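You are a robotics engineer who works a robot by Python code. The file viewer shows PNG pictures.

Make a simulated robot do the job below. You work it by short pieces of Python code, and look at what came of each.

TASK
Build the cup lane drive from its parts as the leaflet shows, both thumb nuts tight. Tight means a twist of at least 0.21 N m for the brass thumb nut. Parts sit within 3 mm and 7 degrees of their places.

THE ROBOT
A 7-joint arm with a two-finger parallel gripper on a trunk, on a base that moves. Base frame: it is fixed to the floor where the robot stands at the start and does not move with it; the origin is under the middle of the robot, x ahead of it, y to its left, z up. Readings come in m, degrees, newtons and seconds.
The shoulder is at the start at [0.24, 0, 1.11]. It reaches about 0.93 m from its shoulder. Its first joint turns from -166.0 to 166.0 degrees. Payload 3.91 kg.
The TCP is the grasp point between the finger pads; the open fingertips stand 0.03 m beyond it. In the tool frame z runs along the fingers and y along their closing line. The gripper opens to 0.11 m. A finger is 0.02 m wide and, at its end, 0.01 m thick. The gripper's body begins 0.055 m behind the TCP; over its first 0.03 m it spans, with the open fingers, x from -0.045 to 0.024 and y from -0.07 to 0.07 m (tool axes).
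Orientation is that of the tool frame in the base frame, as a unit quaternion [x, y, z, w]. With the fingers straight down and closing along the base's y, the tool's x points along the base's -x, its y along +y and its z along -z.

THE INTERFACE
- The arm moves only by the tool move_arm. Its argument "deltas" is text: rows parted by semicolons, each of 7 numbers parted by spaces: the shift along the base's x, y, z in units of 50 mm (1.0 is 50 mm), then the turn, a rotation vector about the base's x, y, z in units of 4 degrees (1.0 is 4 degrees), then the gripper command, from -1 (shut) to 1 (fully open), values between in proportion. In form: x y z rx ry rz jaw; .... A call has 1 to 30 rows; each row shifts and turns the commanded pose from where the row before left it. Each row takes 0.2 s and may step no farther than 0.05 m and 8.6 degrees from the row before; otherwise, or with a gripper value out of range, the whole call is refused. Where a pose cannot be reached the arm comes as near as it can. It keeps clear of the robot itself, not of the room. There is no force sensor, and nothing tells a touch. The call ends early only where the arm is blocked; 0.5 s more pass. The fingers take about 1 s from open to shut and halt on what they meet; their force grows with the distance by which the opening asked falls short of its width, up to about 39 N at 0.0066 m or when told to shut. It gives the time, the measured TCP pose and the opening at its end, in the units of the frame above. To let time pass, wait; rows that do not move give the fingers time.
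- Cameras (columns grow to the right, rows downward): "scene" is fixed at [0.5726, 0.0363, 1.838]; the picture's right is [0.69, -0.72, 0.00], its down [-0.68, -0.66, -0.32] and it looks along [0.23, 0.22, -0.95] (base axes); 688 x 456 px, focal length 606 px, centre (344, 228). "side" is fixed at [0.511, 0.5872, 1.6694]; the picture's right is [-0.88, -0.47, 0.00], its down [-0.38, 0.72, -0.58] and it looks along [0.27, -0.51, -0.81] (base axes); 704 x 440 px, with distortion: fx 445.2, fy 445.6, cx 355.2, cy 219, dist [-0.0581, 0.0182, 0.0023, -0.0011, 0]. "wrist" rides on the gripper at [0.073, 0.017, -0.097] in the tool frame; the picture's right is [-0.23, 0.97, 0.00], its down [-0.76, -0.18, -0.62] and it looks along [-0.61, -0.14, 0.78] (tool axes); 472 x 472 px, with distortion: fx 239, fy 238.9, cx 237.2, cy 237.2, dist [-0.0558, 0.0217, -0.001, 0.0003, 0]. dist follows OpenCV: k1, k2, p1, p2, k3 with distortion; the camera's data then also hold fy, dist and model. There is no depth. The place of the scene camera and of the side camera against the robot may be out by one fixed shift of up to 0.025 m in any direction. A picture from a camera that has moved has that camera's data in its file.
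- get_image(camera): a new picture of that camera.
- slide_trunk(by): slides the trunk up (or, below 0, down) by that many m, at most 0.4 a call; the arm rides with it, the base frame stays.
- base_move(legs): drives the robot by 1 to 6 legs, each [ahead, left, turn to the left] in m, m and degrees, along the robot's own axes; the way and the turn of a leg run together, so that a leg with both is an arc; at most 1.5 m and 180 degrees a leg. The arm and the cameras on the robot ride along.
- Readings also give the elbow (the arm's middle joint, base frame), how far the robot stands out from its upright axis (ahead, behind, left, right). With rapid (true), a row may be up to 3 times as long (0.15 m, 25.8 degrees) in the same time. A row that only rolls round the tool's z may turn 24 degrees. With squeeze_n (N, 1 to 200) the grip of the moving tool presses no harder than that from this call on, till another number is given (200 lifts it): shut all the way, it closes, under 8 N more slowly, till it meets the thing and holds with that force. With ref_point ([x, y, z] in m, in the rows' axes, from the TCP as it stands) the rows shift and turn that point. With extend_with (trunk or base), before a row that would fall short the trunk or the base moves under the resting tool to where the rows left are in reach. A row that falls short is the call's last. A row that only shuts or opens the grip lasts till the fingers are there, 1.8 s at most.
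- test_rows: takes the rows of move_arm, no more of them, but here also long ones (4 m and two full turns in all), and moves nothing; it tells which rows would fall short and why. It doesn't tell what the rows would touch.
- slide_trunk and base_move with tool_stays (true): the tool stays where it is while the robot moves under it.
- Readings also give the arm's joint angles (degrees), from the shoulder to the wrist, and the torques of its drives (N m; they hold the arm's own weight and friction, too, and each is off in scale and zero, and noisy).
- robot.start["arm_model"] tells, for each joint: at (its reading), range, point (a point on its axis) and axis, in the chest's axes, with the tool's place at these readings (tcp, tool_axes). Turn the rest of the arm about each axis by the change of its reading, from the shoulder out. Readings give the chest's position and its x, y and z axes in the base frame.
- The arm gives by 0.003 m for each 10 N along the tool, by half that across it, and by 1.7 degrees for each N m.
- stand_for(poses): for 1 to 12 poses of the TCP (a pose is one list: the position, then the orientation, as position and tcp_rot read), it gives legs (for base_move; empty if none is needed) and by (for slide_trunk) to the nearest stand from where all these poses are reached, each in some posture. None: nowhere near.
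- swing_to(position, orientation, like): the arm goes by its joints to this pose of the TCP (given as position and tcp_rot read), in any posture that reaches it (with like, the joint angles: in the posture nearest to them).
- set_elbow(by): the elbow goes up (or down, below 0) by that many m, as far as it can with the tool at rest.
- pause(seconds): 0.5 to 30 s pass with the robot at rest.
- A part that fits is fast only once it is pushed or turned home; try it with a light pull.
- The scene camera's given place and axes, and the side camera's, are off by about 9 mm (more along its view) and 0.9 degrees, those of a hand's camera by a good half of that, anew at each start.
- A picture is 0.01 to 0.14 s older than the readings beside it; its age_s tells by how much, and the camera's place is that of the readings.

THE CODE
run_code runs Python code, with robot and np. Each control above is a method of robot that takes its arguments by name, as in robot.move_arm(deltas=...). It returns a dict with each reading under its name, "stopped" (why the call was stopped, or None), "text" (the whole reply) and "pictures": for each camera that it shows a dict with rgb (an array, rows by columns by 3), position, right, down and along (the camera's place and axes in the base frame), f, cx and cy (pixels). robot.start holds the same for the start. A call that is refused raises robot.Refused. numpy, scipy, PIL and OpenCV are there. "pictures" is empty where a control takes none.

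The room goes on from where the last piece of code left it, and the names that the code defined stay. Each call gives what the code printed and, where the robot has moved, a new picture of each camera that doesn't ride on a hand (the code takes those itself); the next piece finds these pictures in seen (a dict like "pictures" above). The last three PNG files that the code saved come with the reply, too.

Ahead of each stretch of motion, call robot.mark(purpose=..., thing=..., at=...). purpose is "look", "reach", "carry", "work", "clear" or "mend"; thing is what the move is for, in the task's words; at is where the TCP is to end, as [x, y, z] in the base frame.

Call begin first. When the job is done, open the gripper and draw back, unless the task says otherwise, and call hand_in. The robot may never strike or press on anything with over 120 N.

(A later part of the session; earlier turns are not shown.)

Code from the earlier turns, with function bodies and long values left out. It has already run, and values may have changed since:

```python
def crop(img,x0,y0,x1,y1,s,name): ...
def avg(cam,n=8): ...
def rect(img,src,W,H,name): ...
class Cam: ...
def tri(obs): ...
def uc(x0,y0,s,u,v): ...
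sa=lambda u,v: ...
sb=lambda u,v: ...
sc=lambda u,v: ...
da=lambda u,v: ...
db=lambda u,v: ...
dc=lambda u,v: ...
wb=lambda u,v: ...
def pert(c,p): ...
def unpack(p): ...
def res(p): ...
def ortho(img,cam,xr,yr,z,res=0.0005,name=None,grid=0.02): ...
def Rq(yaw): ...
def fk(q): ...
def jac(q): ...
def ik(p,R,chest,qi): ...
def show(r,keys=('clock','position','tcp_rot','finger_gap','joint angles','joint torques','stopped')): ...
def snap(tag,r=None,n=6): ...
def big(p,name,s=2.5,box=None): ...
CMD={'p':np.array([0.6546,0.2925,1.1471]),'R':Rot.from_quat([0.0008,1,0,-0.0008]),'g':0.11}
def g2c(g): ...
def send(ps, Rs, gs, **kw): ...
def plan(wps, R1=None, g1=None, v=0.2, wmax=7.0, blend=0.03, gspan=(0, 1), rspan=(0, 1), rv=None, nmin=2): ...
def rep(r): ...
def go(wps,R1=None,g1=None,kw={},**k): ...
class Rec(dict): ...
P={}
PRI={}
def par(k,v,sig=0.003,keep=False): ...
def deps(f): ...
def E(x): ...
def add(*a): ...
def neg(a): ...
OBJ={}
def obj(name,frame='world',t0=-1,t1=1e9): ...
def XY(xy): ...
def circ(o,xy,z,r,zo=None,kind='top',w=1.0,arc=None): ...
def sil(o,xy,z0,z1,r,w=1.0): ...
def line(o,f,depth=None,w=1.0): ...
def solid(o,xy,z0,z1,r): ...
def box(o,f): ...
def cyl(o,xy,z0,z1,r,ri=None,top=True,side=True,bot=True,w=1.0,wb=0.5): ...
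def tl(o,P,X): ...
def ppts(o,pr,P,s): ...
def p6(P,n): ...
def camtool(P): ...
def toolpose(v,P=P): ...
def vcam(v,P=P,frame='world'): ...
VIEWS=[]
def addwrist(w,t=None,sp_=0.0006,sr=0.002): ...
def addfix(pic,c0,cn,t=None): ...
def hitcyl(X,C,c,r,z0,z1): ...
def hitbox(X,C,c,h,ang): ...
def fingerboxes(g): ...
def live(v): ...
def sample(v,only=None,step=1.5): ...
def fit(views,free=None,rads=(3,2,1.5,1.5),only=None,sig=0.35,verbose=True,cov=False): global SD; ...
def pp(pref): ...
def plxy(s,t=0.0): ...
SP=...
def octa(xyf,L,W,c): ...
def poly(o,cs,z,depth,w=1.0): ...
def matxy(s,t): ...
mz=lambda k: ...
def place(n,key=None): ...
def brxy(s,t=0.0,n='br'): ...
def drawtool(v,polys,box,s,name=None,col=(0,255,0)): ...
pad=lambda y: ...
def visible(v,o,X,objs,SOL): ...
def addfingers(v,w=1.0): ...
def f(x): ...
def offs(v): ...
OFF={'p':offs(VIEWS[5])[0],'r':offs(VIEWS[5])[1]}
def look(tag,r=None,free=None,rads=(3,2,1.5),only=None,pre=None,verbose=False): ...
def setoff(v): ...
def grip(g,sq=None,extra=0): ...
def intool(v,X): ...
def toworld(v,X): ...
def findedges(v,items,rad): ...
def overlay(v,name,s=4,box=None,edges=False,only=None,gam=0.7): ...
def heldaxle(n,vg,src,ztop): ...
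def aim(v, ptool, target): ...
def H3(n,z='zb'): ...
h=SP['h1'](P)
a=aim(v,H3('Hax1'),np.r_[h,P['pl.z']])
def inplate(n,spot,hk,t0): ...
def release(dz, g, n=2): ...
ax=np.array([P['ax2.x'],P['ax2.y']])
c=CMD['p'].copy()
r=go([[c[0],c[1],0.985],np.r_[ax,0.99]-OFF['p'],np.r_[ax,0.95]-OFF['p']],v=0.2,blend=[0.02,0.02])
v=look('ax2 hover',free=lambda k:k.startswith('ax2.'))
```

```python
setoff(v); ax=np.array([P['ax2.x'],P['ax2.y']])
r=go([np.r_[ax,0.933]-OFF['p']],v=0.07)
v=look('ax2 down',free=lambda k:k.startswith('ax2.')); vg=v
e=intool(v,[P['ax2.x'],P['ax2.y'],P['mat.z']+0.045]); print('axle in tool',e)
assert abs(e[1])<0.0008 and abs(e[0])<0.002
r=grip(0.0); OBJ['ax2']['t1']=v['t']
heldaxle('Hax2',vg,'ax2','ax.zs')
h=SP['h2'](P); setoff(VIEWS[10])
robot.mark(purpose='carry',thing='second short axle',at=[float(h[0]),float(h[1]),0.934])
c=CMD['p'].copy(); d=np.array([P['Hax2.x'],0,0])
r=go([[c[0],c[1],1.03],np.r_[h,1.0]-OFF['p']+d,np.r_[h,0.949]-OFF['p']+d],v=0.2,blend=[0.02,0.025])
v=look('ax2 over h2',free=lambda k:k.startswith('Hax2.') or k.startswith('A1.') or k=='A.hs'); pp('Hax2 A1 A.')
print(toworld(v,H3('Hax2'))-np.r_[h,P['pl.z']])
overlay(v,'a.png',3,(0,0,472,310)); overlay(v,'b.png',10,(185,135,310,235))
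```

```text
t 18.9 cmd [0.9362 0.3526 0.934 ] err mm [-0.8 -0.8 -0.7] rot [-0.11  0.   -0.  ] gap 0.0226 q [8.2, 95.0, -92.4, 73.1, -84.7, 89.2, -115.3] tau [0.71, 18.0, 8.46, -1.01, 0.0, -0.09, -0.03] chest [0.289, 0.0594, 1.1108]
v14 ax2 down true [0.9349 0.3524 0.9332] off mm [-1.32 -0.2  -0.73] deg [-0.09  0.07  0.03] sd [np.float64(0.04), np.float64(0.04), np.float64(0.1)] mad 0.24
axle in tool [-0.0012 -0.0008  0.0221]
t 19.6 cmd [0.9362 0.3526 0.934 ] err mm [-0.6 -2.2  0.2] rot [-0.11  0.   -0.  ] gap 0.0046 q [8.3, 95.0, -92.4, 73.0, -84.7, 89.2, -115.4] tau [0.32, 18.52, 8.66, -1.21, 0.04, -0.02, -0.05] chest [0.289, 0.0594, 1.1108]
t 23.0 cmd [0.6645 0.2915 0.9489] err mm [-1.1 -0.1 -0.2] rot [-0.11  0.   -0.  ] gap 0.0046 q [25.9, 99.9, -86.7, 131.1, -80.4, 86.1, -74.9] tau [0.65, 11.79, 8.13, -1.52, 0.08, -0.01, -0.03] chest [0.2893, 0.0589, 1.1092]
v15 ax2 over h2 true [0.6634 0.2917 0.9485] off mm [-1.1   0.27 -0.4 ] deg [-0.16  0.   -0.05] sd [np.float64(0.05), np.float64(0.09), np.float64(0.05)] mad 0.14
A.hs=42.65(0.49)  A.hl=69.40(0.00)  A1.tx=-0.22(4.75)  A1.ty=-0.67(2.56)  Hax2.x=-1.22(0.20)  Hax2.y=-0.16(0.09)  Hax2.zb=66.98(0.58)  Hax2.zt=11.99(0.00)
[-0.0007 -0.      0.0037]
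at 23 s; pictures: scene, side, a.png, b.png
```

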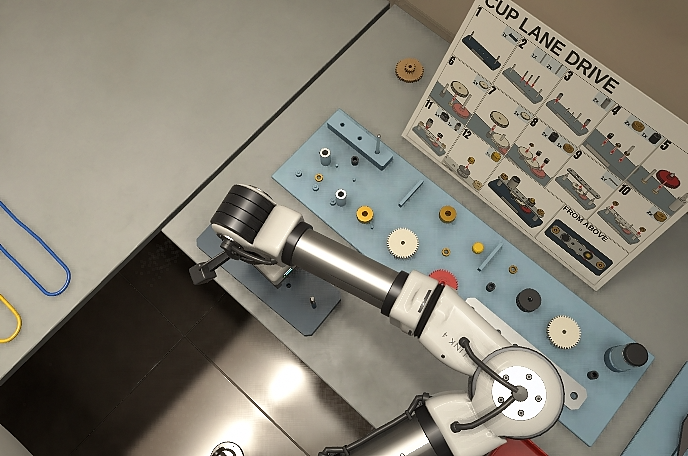

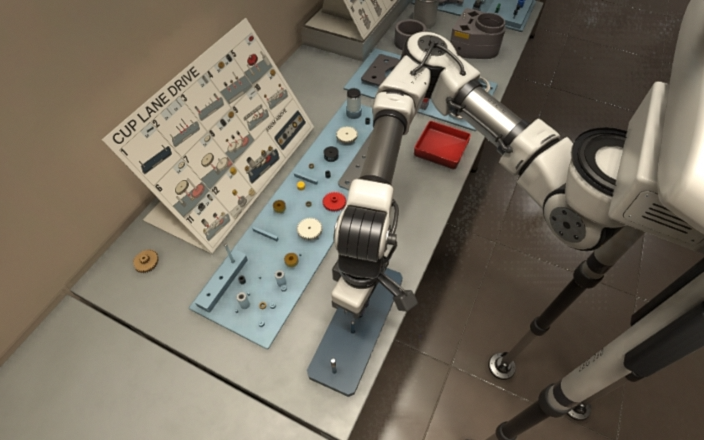

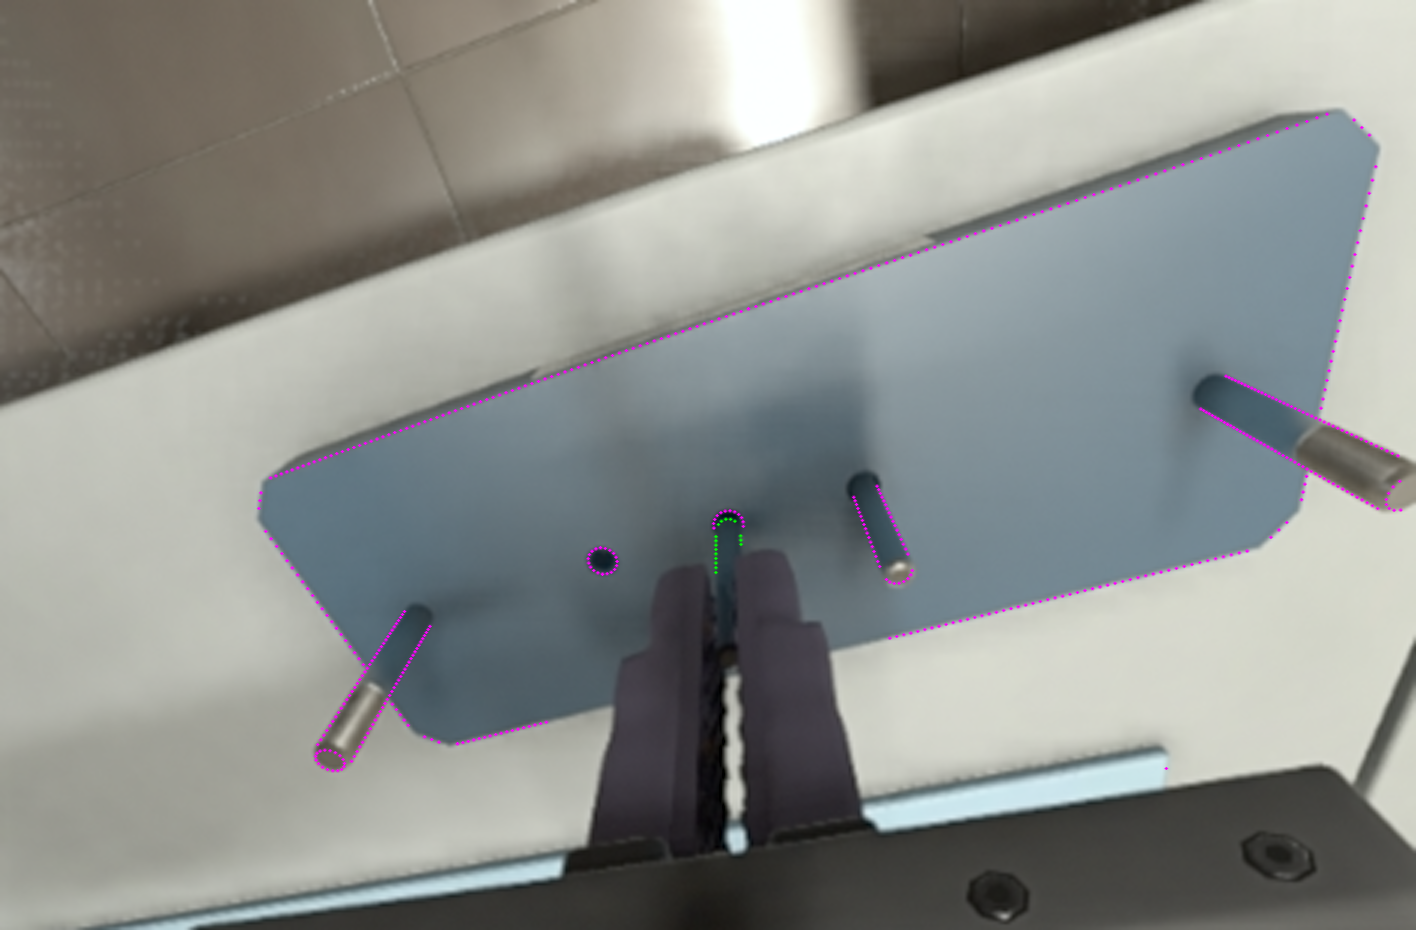

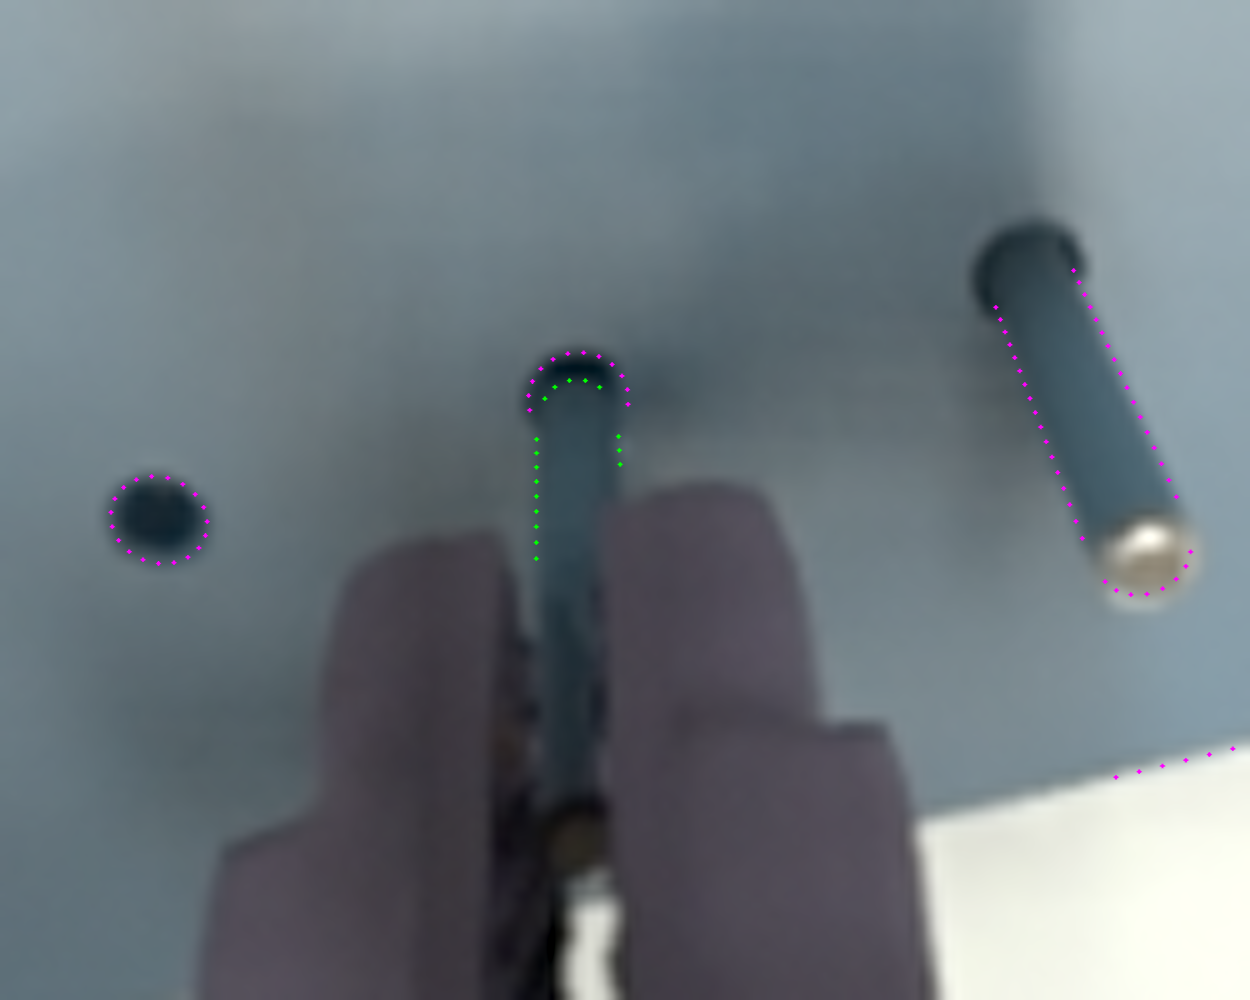

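```python
a=aim(v,H3('Hax2'),np.r_[h,P['pl.z']])
OBJ['Hax2']['t1']=v['t']
r=go([a+[0,0,0.0015],a-[0,0,0.011+0.004]],v=0.025,blend=0.001)
v=look('ax2 seated'); print(toworld(v,H3('Hax2'))-np.r_[h,P['pl.z']])
overlay(v,'b.png',10,(185,135,310,235))
```

```text
t 24.4 cmd [0.6652 0.2915 0.9302] err mm [-0.5 -0.6  4.1] rot [ 0.  0. -0.] gap 0.0046 q [25.8, 98.9, -89.0, 131.3, -82.7, 84.9, -74.8] tau [0.38, 10.96, 4.78, -1.42, -0.2, 0.23, -0.02] chest [0.2888, 0.0586, 1.1094]
v16 ax2 seated true [0.6642 0.2915 0.9332] off mm [-0.97 -0.01  3.03] deg [-0.02 -0.02 -0.05] sd [np.float64(0.04), np.float64(0.05), np.float64(0.05)] mad 0.13
[ 0.0002 -0.0001 -0.0116]
at 24 s; pictures: scene, side, b.png
```

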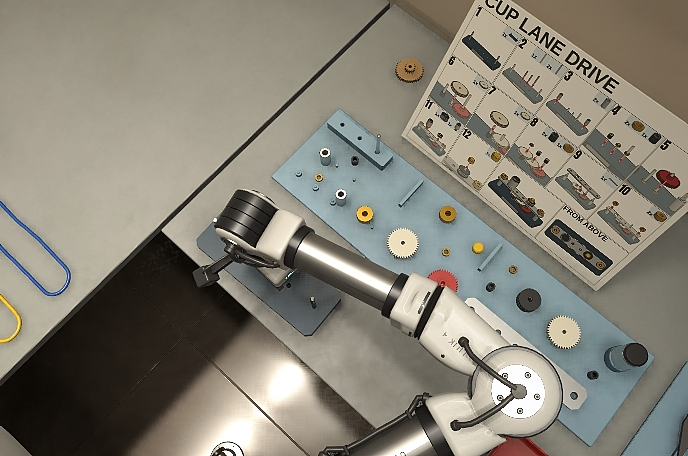

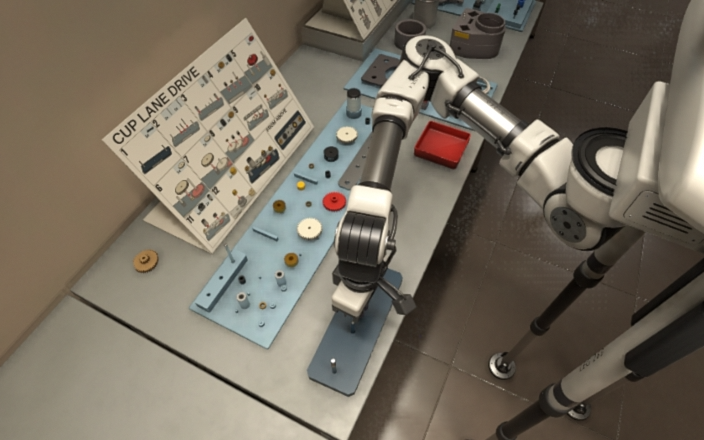

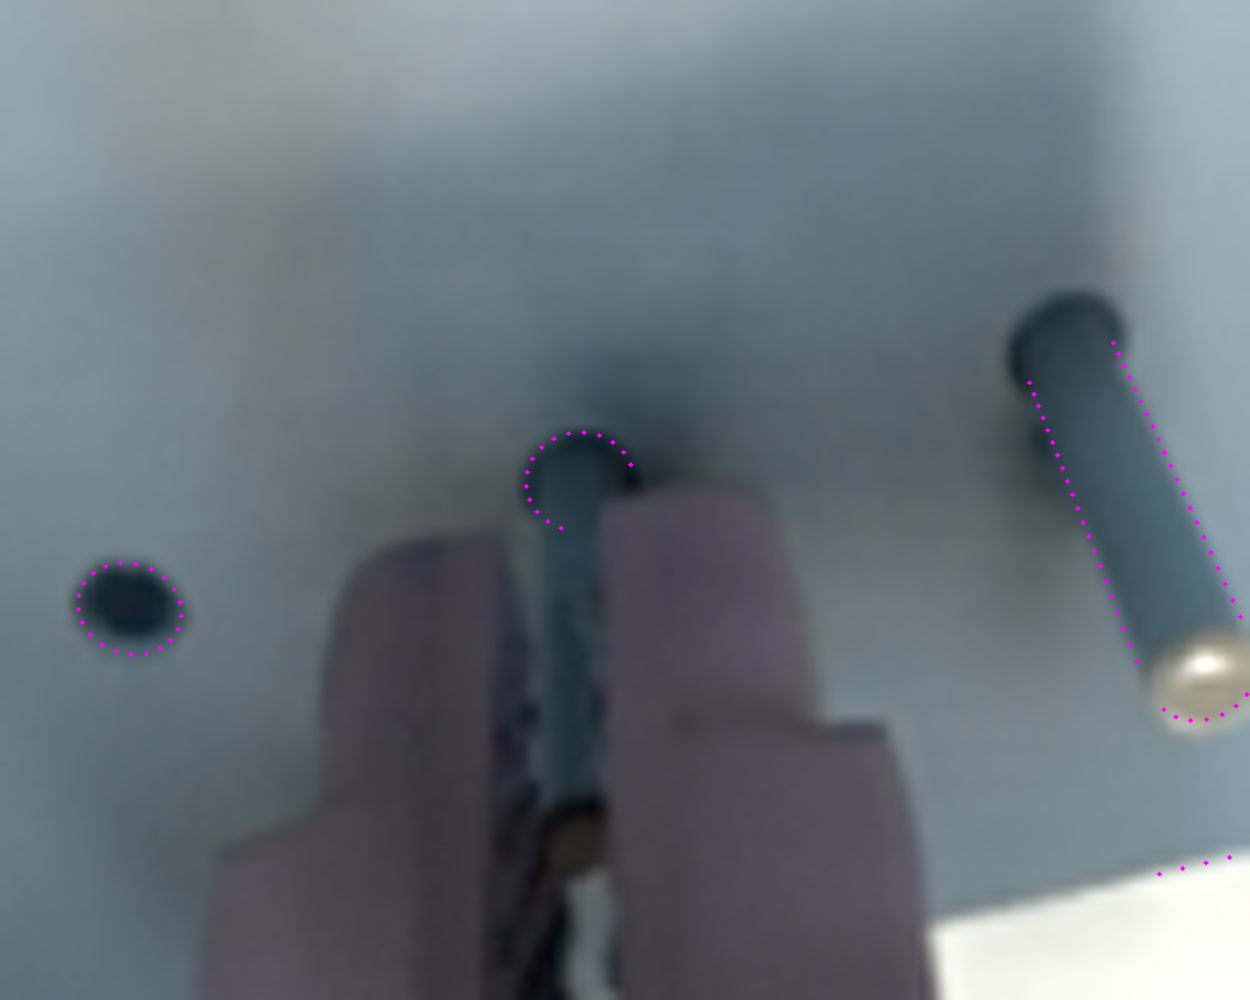

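```python
inplate('A2','h2','A.hs',v['t']+0.5); P['A.hs']=0.0437; PRI['A.hs']=(0.0437,0.0005)
for n in('A1','A2'):
    for pr in OBJ[n]['prims']:
        if pr['t']=='circ': pr['w']=0.15
robot.mark(purpose='clear',thing='second short axle',at=[float(h[0]),float(h[1]),0.965])
r=release(0.003,0.022)
ax=np.array([P['ax3.x'],P['ax3.y']]); OFF['p']=np.array([-0.0008,-0.0006,-0.0007])
robot.mark(purpose='reach',thing='long axle',at=[float(ax[0]),float(ax[1]),0.94])
c=CMD['p'].copy()
r=go([[c[0],c[1],0.985],np.r_[ax,1.01]-OFF['p'],np.r_[ax,0.94]-OFF['p']],v=0.2,blend=[0.02,0.02])
v=look('ax3 down',free=lambda k:k in('ax3.x','ax3.y')); vg=v
e=intool(v,[P['ax3.x'],P['ax3.y'],P['mat.z']+0.055]); print('axle in tool',e)
assert abs(e[1])<0.0009 and abs(e[0])<0.002
r=grip(0.0); OBJ['ax3']['t1']=v['t']
heldaxle('Hax3',vg,'ax3','ax.zl')
h=SP['h3'](P); OFF['p']=np.array([-0.0009,0.0,-0.0002])
robot.mark(purpose='carry',thing='long axle',at=[float(h[0]),float(h[1]),0.94])
c=CMD['p'].copy(); d=np.array([P['Hax3.x'],0,0])
r=go([[c[0],c[1],1.015],np.r_[h,1.02]-OFF['p']+d,np.r_[h,0.956]-OFF['p']+d],v=0.2,blend=[0.025,0.025])
v=look('ax3 over h3',free=lambda k:k.startswith('Hax3.') or k.startswith('A2.')); pp('Hax3 A2 A.')
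print(toworld(v,H3('Hax3'))-np.r_[h,P['pl.z']])
overlay(v,'b.png',10,(185,135,310,235))
```

```text
t 28.4 cmd [0.9387 0.3122 0.9407] err mm [-1.  -1.1 -0.3] rot [ 0.    0.   -0.11] gap 0.0224 q [14.1, 95.7, -91.5, 77.6, -84.2, 89.7, -116.6] tau [0.67, 17.99, 8.93, -1.09, 0.03, -0.07, -0.06] chest [0.2893, 0.0589, 1.1092]
v17 ax3 down true [0.9379 0.3122 0.9404] off mm [-0.81  0.02 -0.27] deg [-0.1  -0.06 -0.05] sd [np.float64(0.06), np.float64(0.07), np.float64(0.11)] mad 0.31
axle in tool [ 0.0002 -0.0004  0.0192]
t 29.1 cmd [0.9387 0.3122 0.9407] err mm [-1.  -1.1 -0.4] rot [ 0.    0.   -0.11] gap 0.0046 q [14.1, 95.7, -91.5, 77.6, -84.2, 89.7, -116.6] tau [0.39, 17.95, 8.96, -1.14, 0.05, -0.02, -0.05] chest [0.2893, 0.0589, 1.1092]
t 32.3 cmd [0.6691 0.2578 0.9562] err mm [-1.7 -0.8 -0.2] rot [ 0.  0. -0.] gap 0.0046 q [32.6, 100.8, -84.9, 134.0, -78.9, 86.1, -78.6] tau [0.8, 10.8, 7.59, -1.67, -0.02, -0.09, -0.02] chest [0.2893, 0.0589, 1.1092]
v18 ax3 over h3 true [0.6684 0.2577 0.9568] off mm [-0.65 -0.1   0.6 ] deg [-0.05 -0.05 -0.05] sd [np.float64(0.09), np.float64(0.08), np.float64(0.09)] mad 0.15
A.hs=43.70(0.00)  A.hl=69.40(0.00)  A2.tx=-1.08(4.54)  A2.ty=-1.32(2.46)  Hax3.x=0.30(0.20)  Hax3.y=-0.18(0.08)  Hax3.zb=73.32(0.61)  Hax3.zt=-6.20(0.00)
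[ 0.0003 -0.0003  0.0057]
at 32 s; pictures: scene, side, b.png
```

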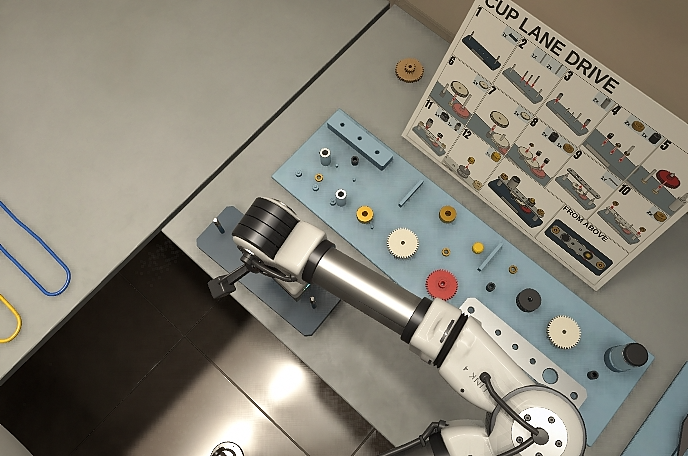

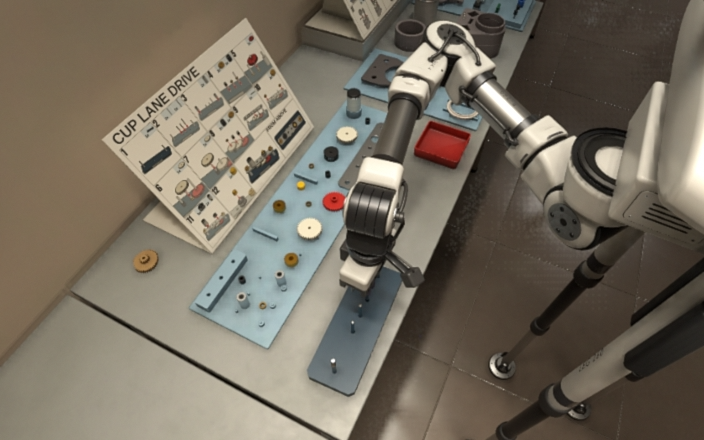

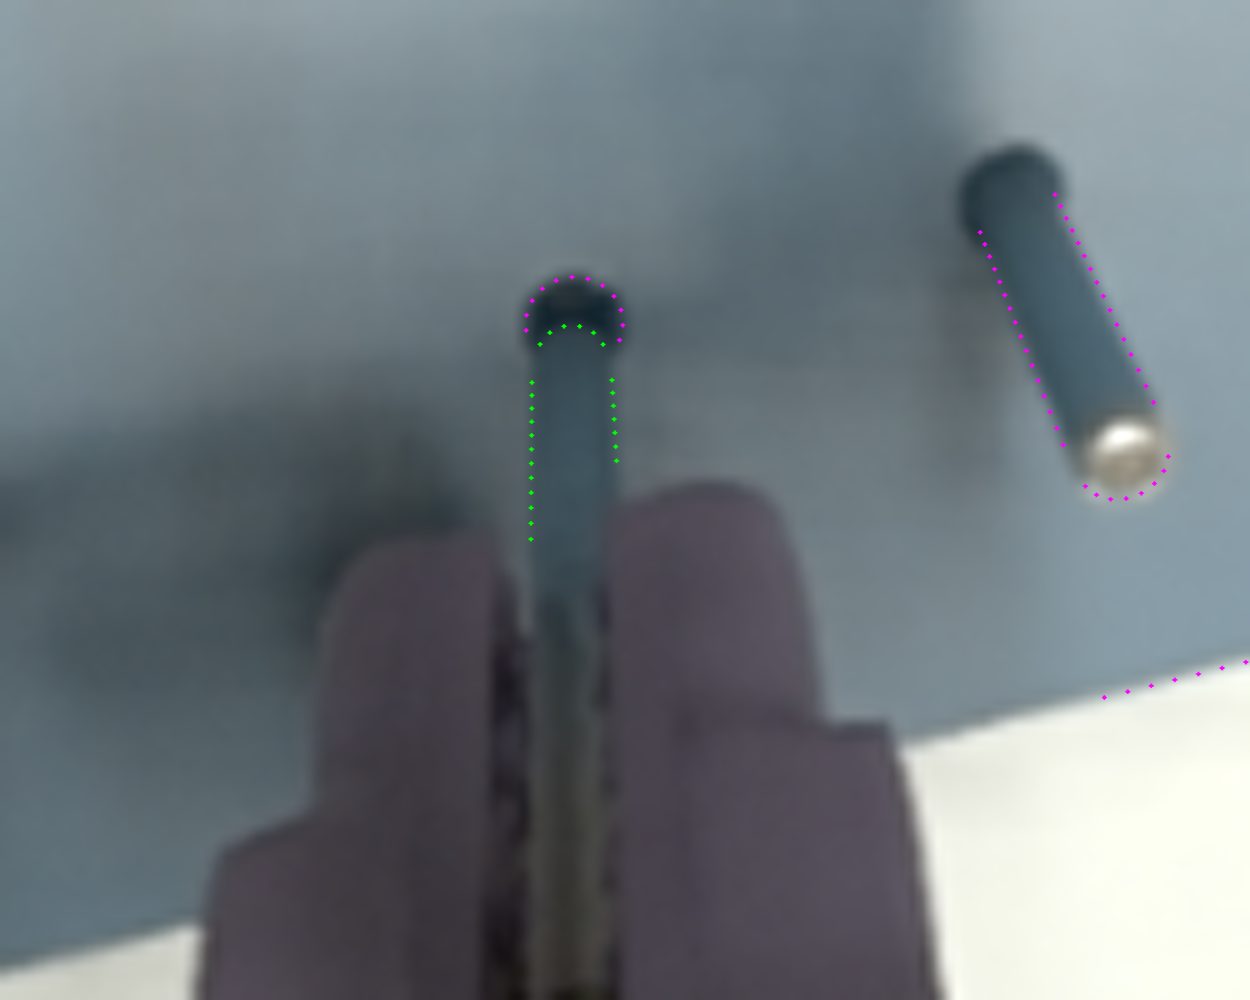

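```python
a=aim(v,H3('Hax3'),np.r_[h,P['pl.z']])
OBJ['Hax3']['t1']=v['t']
r=go([a+[0,0,0.002],a-[0,0,0.011+0.0045]],v=0.028,blend=0.001)
v=look('ax3 seated'); print(toworld(v,H3('Hax3'))-np.r_[h,P['pl.z']])
overlay(v,'b.png',10,(185,135,310,300))
fit(VIEWS,rads=(1.5,1.5)); pp('he. pl. mat. post wash blk nut A')
for u in VIEWS[4:]: print(u['n'],u['tag'],np.round(offs(u)[0]*1000,2),np.round(np.degrees(offs(u)[1]),2),toolpose(u)[0])
```

```text
t 33.6 cmd [0.6688 0.2581 0.935 ] err mm [-1.7 -0.3  6.4] rot [ 0.   -0.11 -0.  ] gap 0.0046 q [32.3, 99.8, -87.5, 134.5, -81.4, 84.9, -78.1] tau [1.17, 9.14, 3.13, -1.37, -0.11, 0.07, -0.08] chest [0.2879, 0.0594, 1.108]
v19 ax3 seated true [0.6676 0.258  0.9409] off mm [-1.17 -0.18  5.82] deg [-0.02 -0.11 -0.03] sd [np.float64(0.06), np.float64(0.05), np.float64(0.08)] mad 0.15
[-0.0004 -0.     -0.0103]
rad 1.5 n 11039 mad px 0.171 N 252
rad 1.5 n 11110 mad px 0.172 N 252
he.x=-1.12(0.11)  he.rx=7.78(0.56)  he.y=-3.53(0.12)  he.ry=-2.88(0.82)  he.z=1.27(0.32)  he.rz=-4.28(0.69)  he.f=-0.51(0.64)  he.cx=115.25(151.44)  he.cy=-24.35(225.01)  pl.x=664.25(0.17)  pl.y=303.12(0.17)  pl.a=75.63(0.78)  pl.z=877.70(0.42)  pl.L=125.05(0.15)  pl.W=45.00(0.05)  pl.c=8.02(0.04)  pl.s=100.02(0.12)  pl.h2=-12.13(0.04)  pl.d=33.77(0.05)  pl.rh=3.84(0.02)  pl.rs=3.75(0.01)  pl.hs=58.61(0.10)  mat.x=884.81(0.32)  mat.y=89.79(0.41)  mat.a=33.03(0.87)  mat.z=865.86(0.44)  mat.L=333.08(0.43)  mat.W=88.31(0.13)  post.h=36.26(0.14)  post.r=8.88(0.02)  post.ri=5.12(0.01)  wash.h=4.91(0.19)  wash.r=6.56(0.08)  wash.ri=3.94(0.02)  blk.h=13.62(0.17)  blk.r=6.33(0.04)  blk.ri=3.50(0.00)  nut.z=16.54(0.18)  nut.h=11.60(0.12)  nut.r=13.78(0.04)  nut.ri=4.78(0.04)  post1.x=870.35(0.23)  post1.y=370.13(0.17)  post2.x=834.24(0.21)  post2.y=298.44(0.17)  wash1.x=839.29(0.21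)  wash1.y=356.32(0.17)  wash2.x=888.41(0.35)  wash2.y=109.55(0.39)  wash3.x=939.01(0.52)  wash3.y=10.26(0.55)  blk1.x=904.05(0.26)  blk1.y=331.66(0.18)  blk2.x=891.75(0.42)  blk2.y=18.65(0.52)  blk3.x=892.51(0.56)  blk3.y=-184.52(0.75)  nut1.x=841.62(0.22)  nut1.y=250.55(0.21)  nut2.x=937.41(0.32)  nut2.y=149.75(0.33)  post.rt=8.57(0.02)  wash.rt=6.37(0.03)  blk.rt=6.19(0.03)  nut.rt=13.80(0.03)  pl.rst=2.96(0.02)  A.hs=43.25(0.37)  A.hl=69.40(0.00)  A1.tx=1.57(3.04)  A1.ty=-0.99(2.04)  A2.tx=1.00(3.92)  A2.ty=-0.59(1.94)
v4 way1 [-2.17 -1.05  0.34] [ 0.01  0.16 -0.08] [0.7678 0.334  1.0703]
v5 way2 [-1.11  0.26  0.09] [-0.    0.17 -0.05] [0.8789 0.3753 1.0101]
v6 ax1 hover [-0.35 -1.23 -0.84] [ 0.22  0.15 -0.08] [0.9354 0.3896 0.9646]
v7 ax1 down [-0.37 -1.32 -0.46] [ 0.17  0.11 -0.12] [0.935  0.391  0.9332]
v8 ax1 gripped [-0.35 -1.35 -0.37] [ 0.18  0.11 -0.12] [0.935  0.3909 0.9333]
v9 ax1 over h1 [-1.13 -0.37  0.08] [-0.09  0.2  -0.07] [0.6623 0.3258 0.9584]
v10 ax1 mouth [-0.66 -0.34  0.04] [-0.07  0.17 -0.07] [0.663  0.3251 0.946 ]
v11 ax1 in12 [-1.04 -0.48  0.9 ] [-0.05  0.15 -0.08] [0.6622 0.3249 0.9339]
v12 ax1 in18 [-1.37 -0.49  6.78] [-0.03  0.02 -0.07] [0.662  0.325  0.9338]
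v13 ax2 hover [-0.4  -1.05 -0.97] [-0.12  0.13 -0.  ] [0.9363 0.3517 0.9495]
v14 ax2 down [-1.3  -0.49 -0.75] [-0.09  0.07  0.02] [0.9349 0.3521 0.9332]
v15 ax2 over h2 [-1.32 -0.09 -0.43] [-0.11  0.01 -0.04] [0.6632 0.2914 0.9485]
v16 ax2 seated [-1.18 -0.37  2.97] [ 0.03 -0.01 -0.03] [0.664  0.2911 0.9332]
v17 ax3 down [-0.84 -0.41 -0.15] [-0.05 -0.1  -0.07] [0.9379 0.3118 0.9406]
v18 ax3 over h3 [-0.83 -0.53  0.47] [ 0.01 -0.05 -0.02] [0.6682 0.2573 0.9567]
v19 ax3 seated [-1.35 -0.6   5.67] [ 0.03 -0.11 -0.02] [0.6674 0.2575 0.9407]
at 34 s; pictures: scene, side, b.png
```

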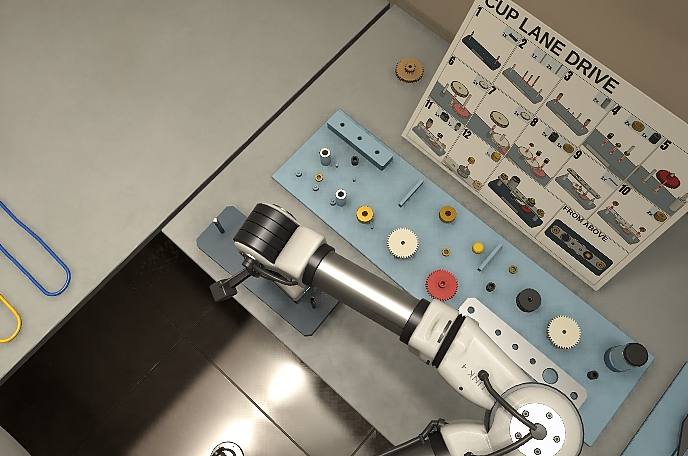

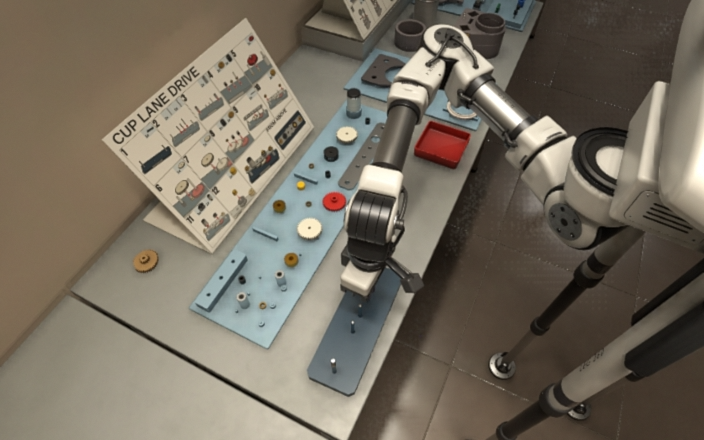

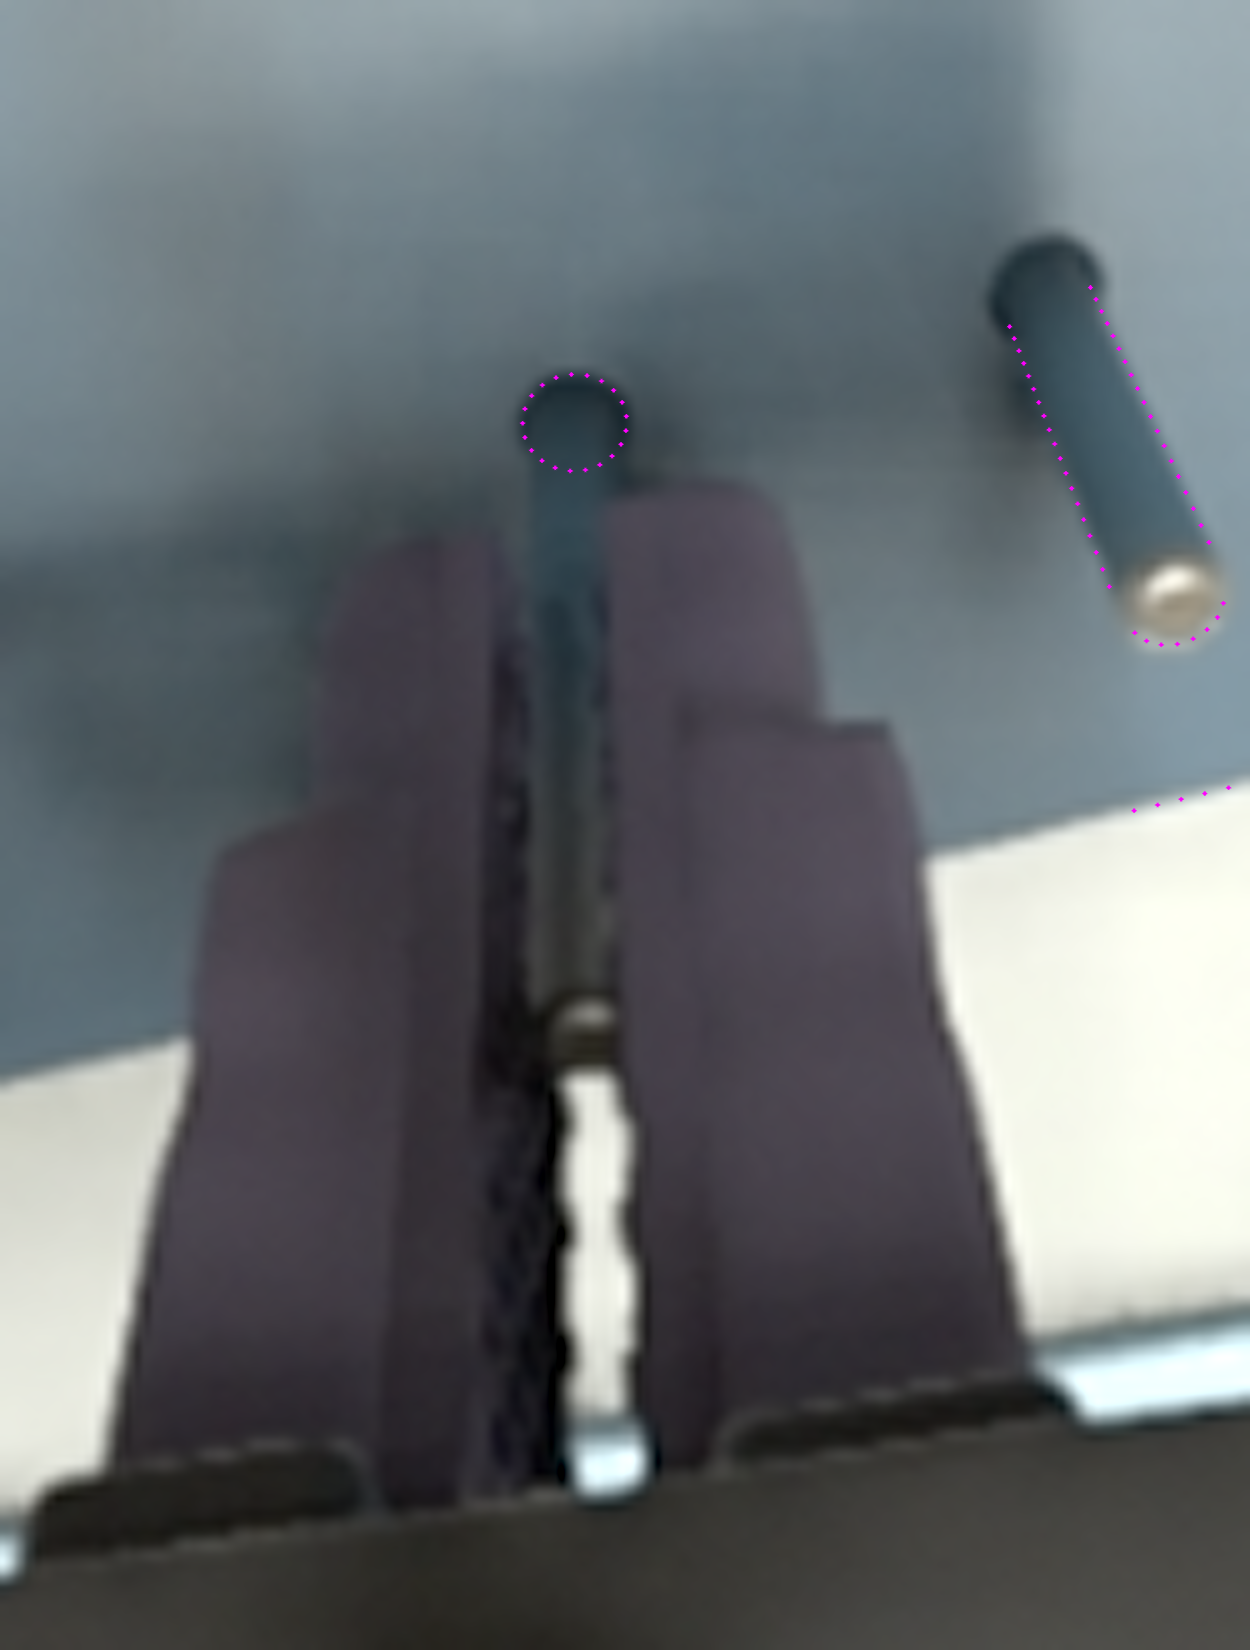

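```python
inplate('A3','h3','A.hl',v['t']+0.5); P['A.hl']=0.0687; PRI['A.hl']=(0.0687,0.001)
OFF0=np.array([-0.0009,-0.0004,-0.0002]); OFF['p']=OFF0.copy(); OFF['r']=np.zeros(3)
def fl(x): return [round(float(a),4) for a in x]
def xy(n): return np.array([P[n+'.x'],P[n+'.y']])
def heldcyl(n,vg,src,zb,zt,r,rt,ri=None,w=1.0):
    c=xy(src); top=intool(vg,[c[0],c[1],zt]); bot=intool(vg,[c[0],c[1],zb])
    o=obj(n,'tool',vg['t']+0.5); par(n+'.x',bot[0],0.001); par(n+'.y',-0.0001,0.0005); par(n+'.zb',bot[2],0.0001)
    par(n+'.tx',(top[0]-bot[0])/(top[2]-bot[2]),0.004); par(n+'.ty',0,0.002)
    hh=top[2]-bot[2]; ztf=add(n+'.zb',hh); o['h']=-hh
    o['tilt']=lambda P,n=n:(P[n+'.tx'],P[n+'.ty'],P[n+'.zb'])
    circ(o,n,ztf,rt,n+'.zb','top',w)
    if ri is not None: circ(o,n,ztf,ri,None,'hole',w)
    circ(o,n,add(n+'.zb',-0.0003),r,ztf,'bot',0.5*w); sil(o,n,ztf,n+'.zb',r,w); solid(o,n,ztf,n+'.zb',r)
    OBJ[src]['t1']=vg['t']; return o
def travel(dst,zup,zover,g1=None,R1=None,v=0.2,blend=(0.02,0.02),gspan=(0.15,0.8),rspan=(0.1,0.85),**k):
    c=CMD['p'].copy(); d=np.asarray(dst)-OFF['p']
    return go([[c[0],c[1],max(zup,c[2]+0.001)],[d[0],d[1],max(zover,d[2]+0.001)],d],R1,g1,v=v,blend=list(blend),gspan=gspan,rspan=rspan,**k)
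def atpart(n,z,tag=None):
    v=look(tag or n+' down',free=lambda k:k in(n+'.x',n+'.y'))
    e=intool(v,np.r_[xy(n),z]); print(n,'in tool mm',np.round(e*1000,2)); return v,e
def hover(n,target,tag=None,extra=()):
    v=look(tag or n+' hover',free=lambda k:k.startswith(n+'.') or k.split('.')[0] in extra or k in extra); pp(n+'. '+' '.join(extra))
    print('bottom - target mm',np.round((toworld(v,H3(n))-target)*1000,2)); return v
robot.mark(purpose='clear',thing='long axle',at=fl(np.r_[h,0.99]))
r=release(0.0055,0.022)
dst=np.r_[xy('post1'),P['mat.z']+0.0165+0.03]
robot.mark(purpose='reach',thing='first post',at=fl(dst))
r=travel(dst,1.0,0.965,g1=0.034,gspan=(0.25,0.8))
v,e=atpart('post1',P['mat.z']+0.03); vg=v
assert abs(e[1])<0.001 and abs(e[0])<0.002
r=grip(0.0)
heldcyl('Hp1',vg,'post1',P['mat.z'],P['mat.z']+P['post.h'],'post.r','post.rt','post.ri')
tgt=np.r_[SP['s1'](P),P['pl.z']+P['pl.hs']]
dst=tgt+[P['Hp1.x'],0,P['Hp1.zb']+0.004]
robot.mark(purpose='carry',thing='first post',at=fl(np.r_[tgt[:2],P['pl.z']+P['Hp1.zb']]))
r=travel(dst,0.97,1.01,blend=(0.025,0.012))
v=hover('Hp1',tgt,extra=('A3','A.hl'))
overlay(v,'a.png',3,(0,0,472,310)); overlay(v,'b.png',10,(185,135,310,265),True)
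```

```text
t 37.6 cmd [0.8712 0.3705 0.9126] err mm [-0.2 -2.2 -0.3] rot [ 0.11 -0.23 -0.  ] gap 0.0335 q [10.2, 95.2, -94.2, 86.6, -84.7, 86.0, -104.1] tau [0.71, 16.54, 9.0, -1.01, -0.04, -0.13, -0.04] chest [0.2885, 0.0594, 1.1078]
v20 post1 down true [0.8707 0.3694 0.9124] off mm [-0.58 -1.12 -0.16] deg [ 0.07 -0.12 -0.02] sd [np.float64(0.05), np.float64(0.05), np.float64(0.09)] mad 0.25
post1 in tool mm [ 0.44  0.7  16.54]
t 38.3 cmd [0.8712 0.3705 0.9126] err mm [-0.2 -2.2 -0.5] rot [ 0.11 -0.23 -0.  ] gap 0.0166 q [10.3, 95.2, -94.2, 86.6, -84.7, 86.0, -104.1] tau [0.38, 16.82, 9.25, -1.23, 0.05, -0.02, -0.07] chest [0.2885, 0.0594, 1.1078]
t 40.8 cmd [0.6581 0.4033 0.987 ] err mm [-1.9  0.3  0.4] rot [ 0.11 -0.23 -0.  ] gap 0.0166 q [7.1, 104.0, -85.8, 115.6, -75.7, 87.6, -71.2] tau [0.22, 12.52, 8.51, -2.56, -0.05, -0.09, -0.02] chest [0.2885, 0.0593, 1.1078]
v21 Hp1 hover true [0.6563 0.4029 0.9878] off mm [-1.76 -0.41  0.74] deg [ 0.07 -0.13  0.01] sd [np.float64(0.17), np.float64(0.12), np.float64(0.22)] mad 0.14
A.hl=69.56(0.38)  A3.tx=3.09(2.65)  A3.ty=0.25(4.33)  Hp1.x=0.27(0.11)  Hp1.y=-0.18(0.07)  Hp1.zb=46.55(0.10)  Hp1.tx=2.20(2.82)  Hp1.ty=0.51(1.76)
bottom - target mm [-0.53 -0.14  4.93]
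at 41 s; pictures: scene, side, a.png, b.png
```

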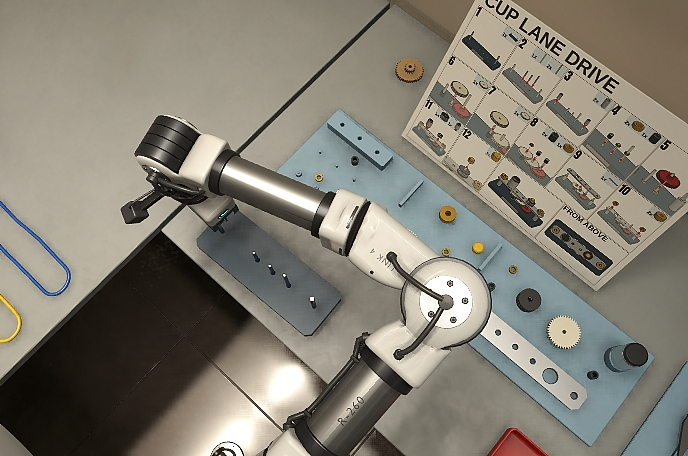

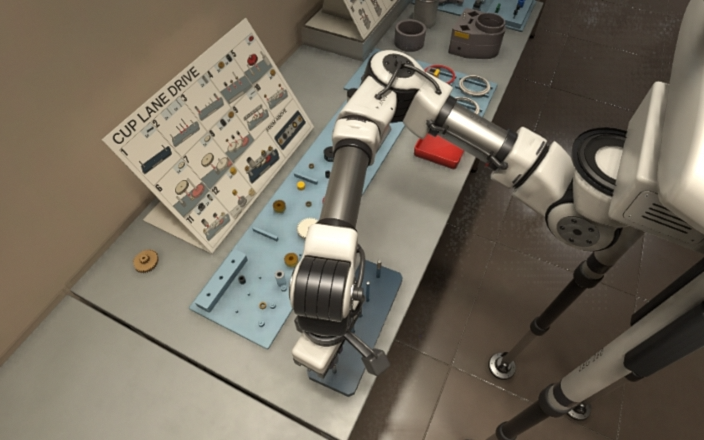

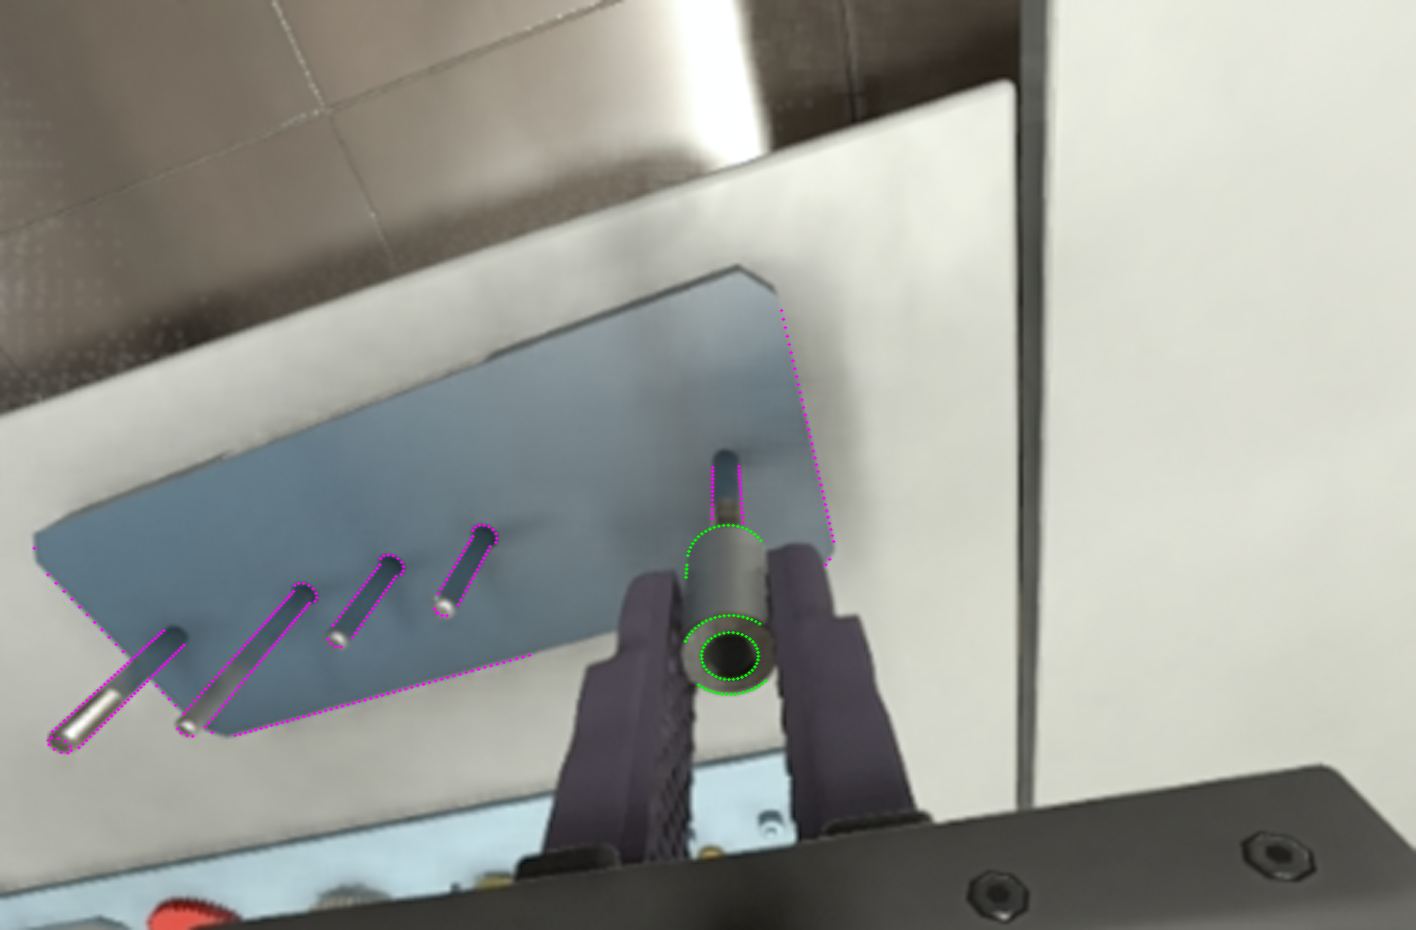

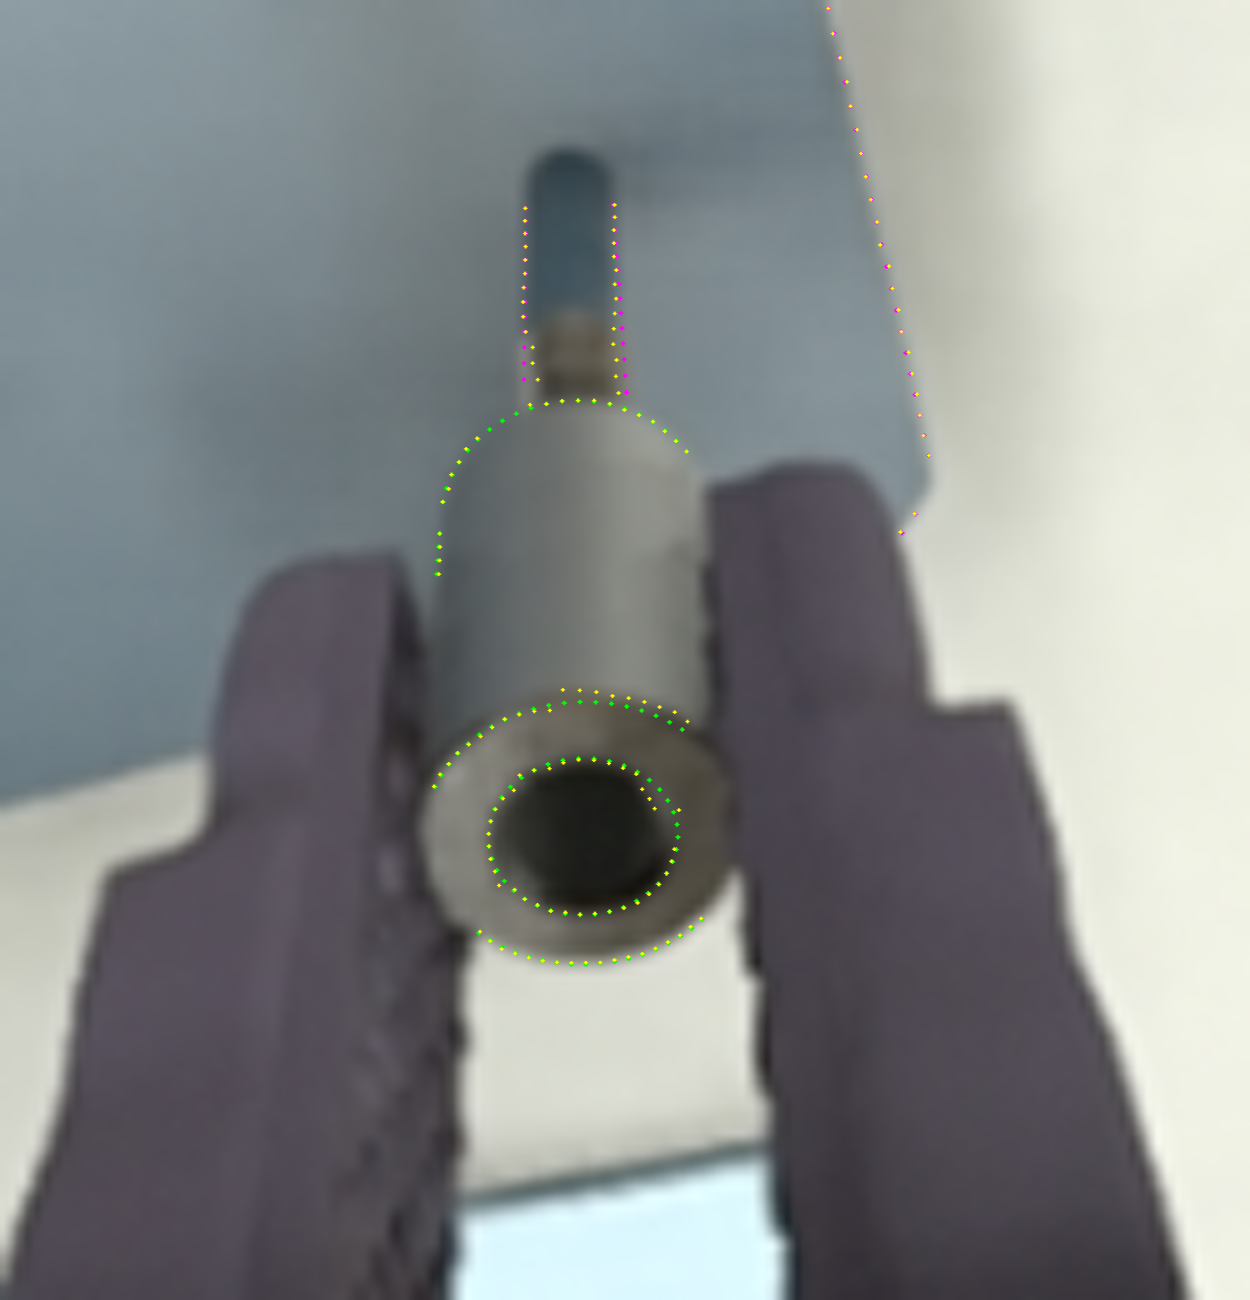

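```python
def zerr(r): return r['position'][2]-CMD['p'][2]
def thread(v,n,tgt,zseat,first=0.006,over=0.0012,vv=0.06,dxy=(0,0)):
    a=aim(v,H3(n),tgt)+np.r_[dxy,0]
    r=go([a+[0,0,0.0015],a-[0,0,first]],v=0.025,blend=0.001)
    if zerr(r)>0.0022: print('NOT ENTERED'); return None
    r=go([a-[0,0,tgt[2]-zseat+over]],v=vv)
    u=look(n+' seated'); print('bottom - seat mm',np.round((toworld(u,H3(n))-np.r_[tgt[:2],zseat])*1000,2)); return u
v=thread(v,'Hp1',tgt,P['pl.z'])
overlay(v,'a.png',3,(0,0,472,310))
```

```text
t 41.8 cmd [0.6586 0.4034 0.9761] err mm [-0.9 -0.6 -0.9] rot [ 0.11 -0.11 -0.  ] gap 0.0166 q [7.0, 103.3, -87.1, 116.0, -76.9, 86.8, -71.1] tau [0.3, 13.03, 8.52, -2.07, -0.07, 0.0, -0.02] chest [0.2884, 0.0594, 1.1078]
t 43.3 cmd [0.6586 0.4034 0.9223] err mm [-0.4 -1.   3.5] rot [ 0.   -0.11 -0.  ] gap 0.0166 q [6.4, 99.8, -92.9, 117.0, -82.6, 83.0, -70.0] tau [0.54, 11.99, 6.9, -2.39, -0.51, -0.03, -0.11] chest [0.2883, 0.0592, 1.1079]
v22 Hp1 seated true [0.6571 0.4026 0.9247] off mm [-1.56 -0.8   2.35] deg [ 0.1  -0.09 -0.12] sd [np.float64(0.06), np.float64(0.04), np.float64(0.1)] mad 0.19
bottom - seat mm [ 0.17 -0.36  0.42]
at 43 s; pictures: scene, side, a.png
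```

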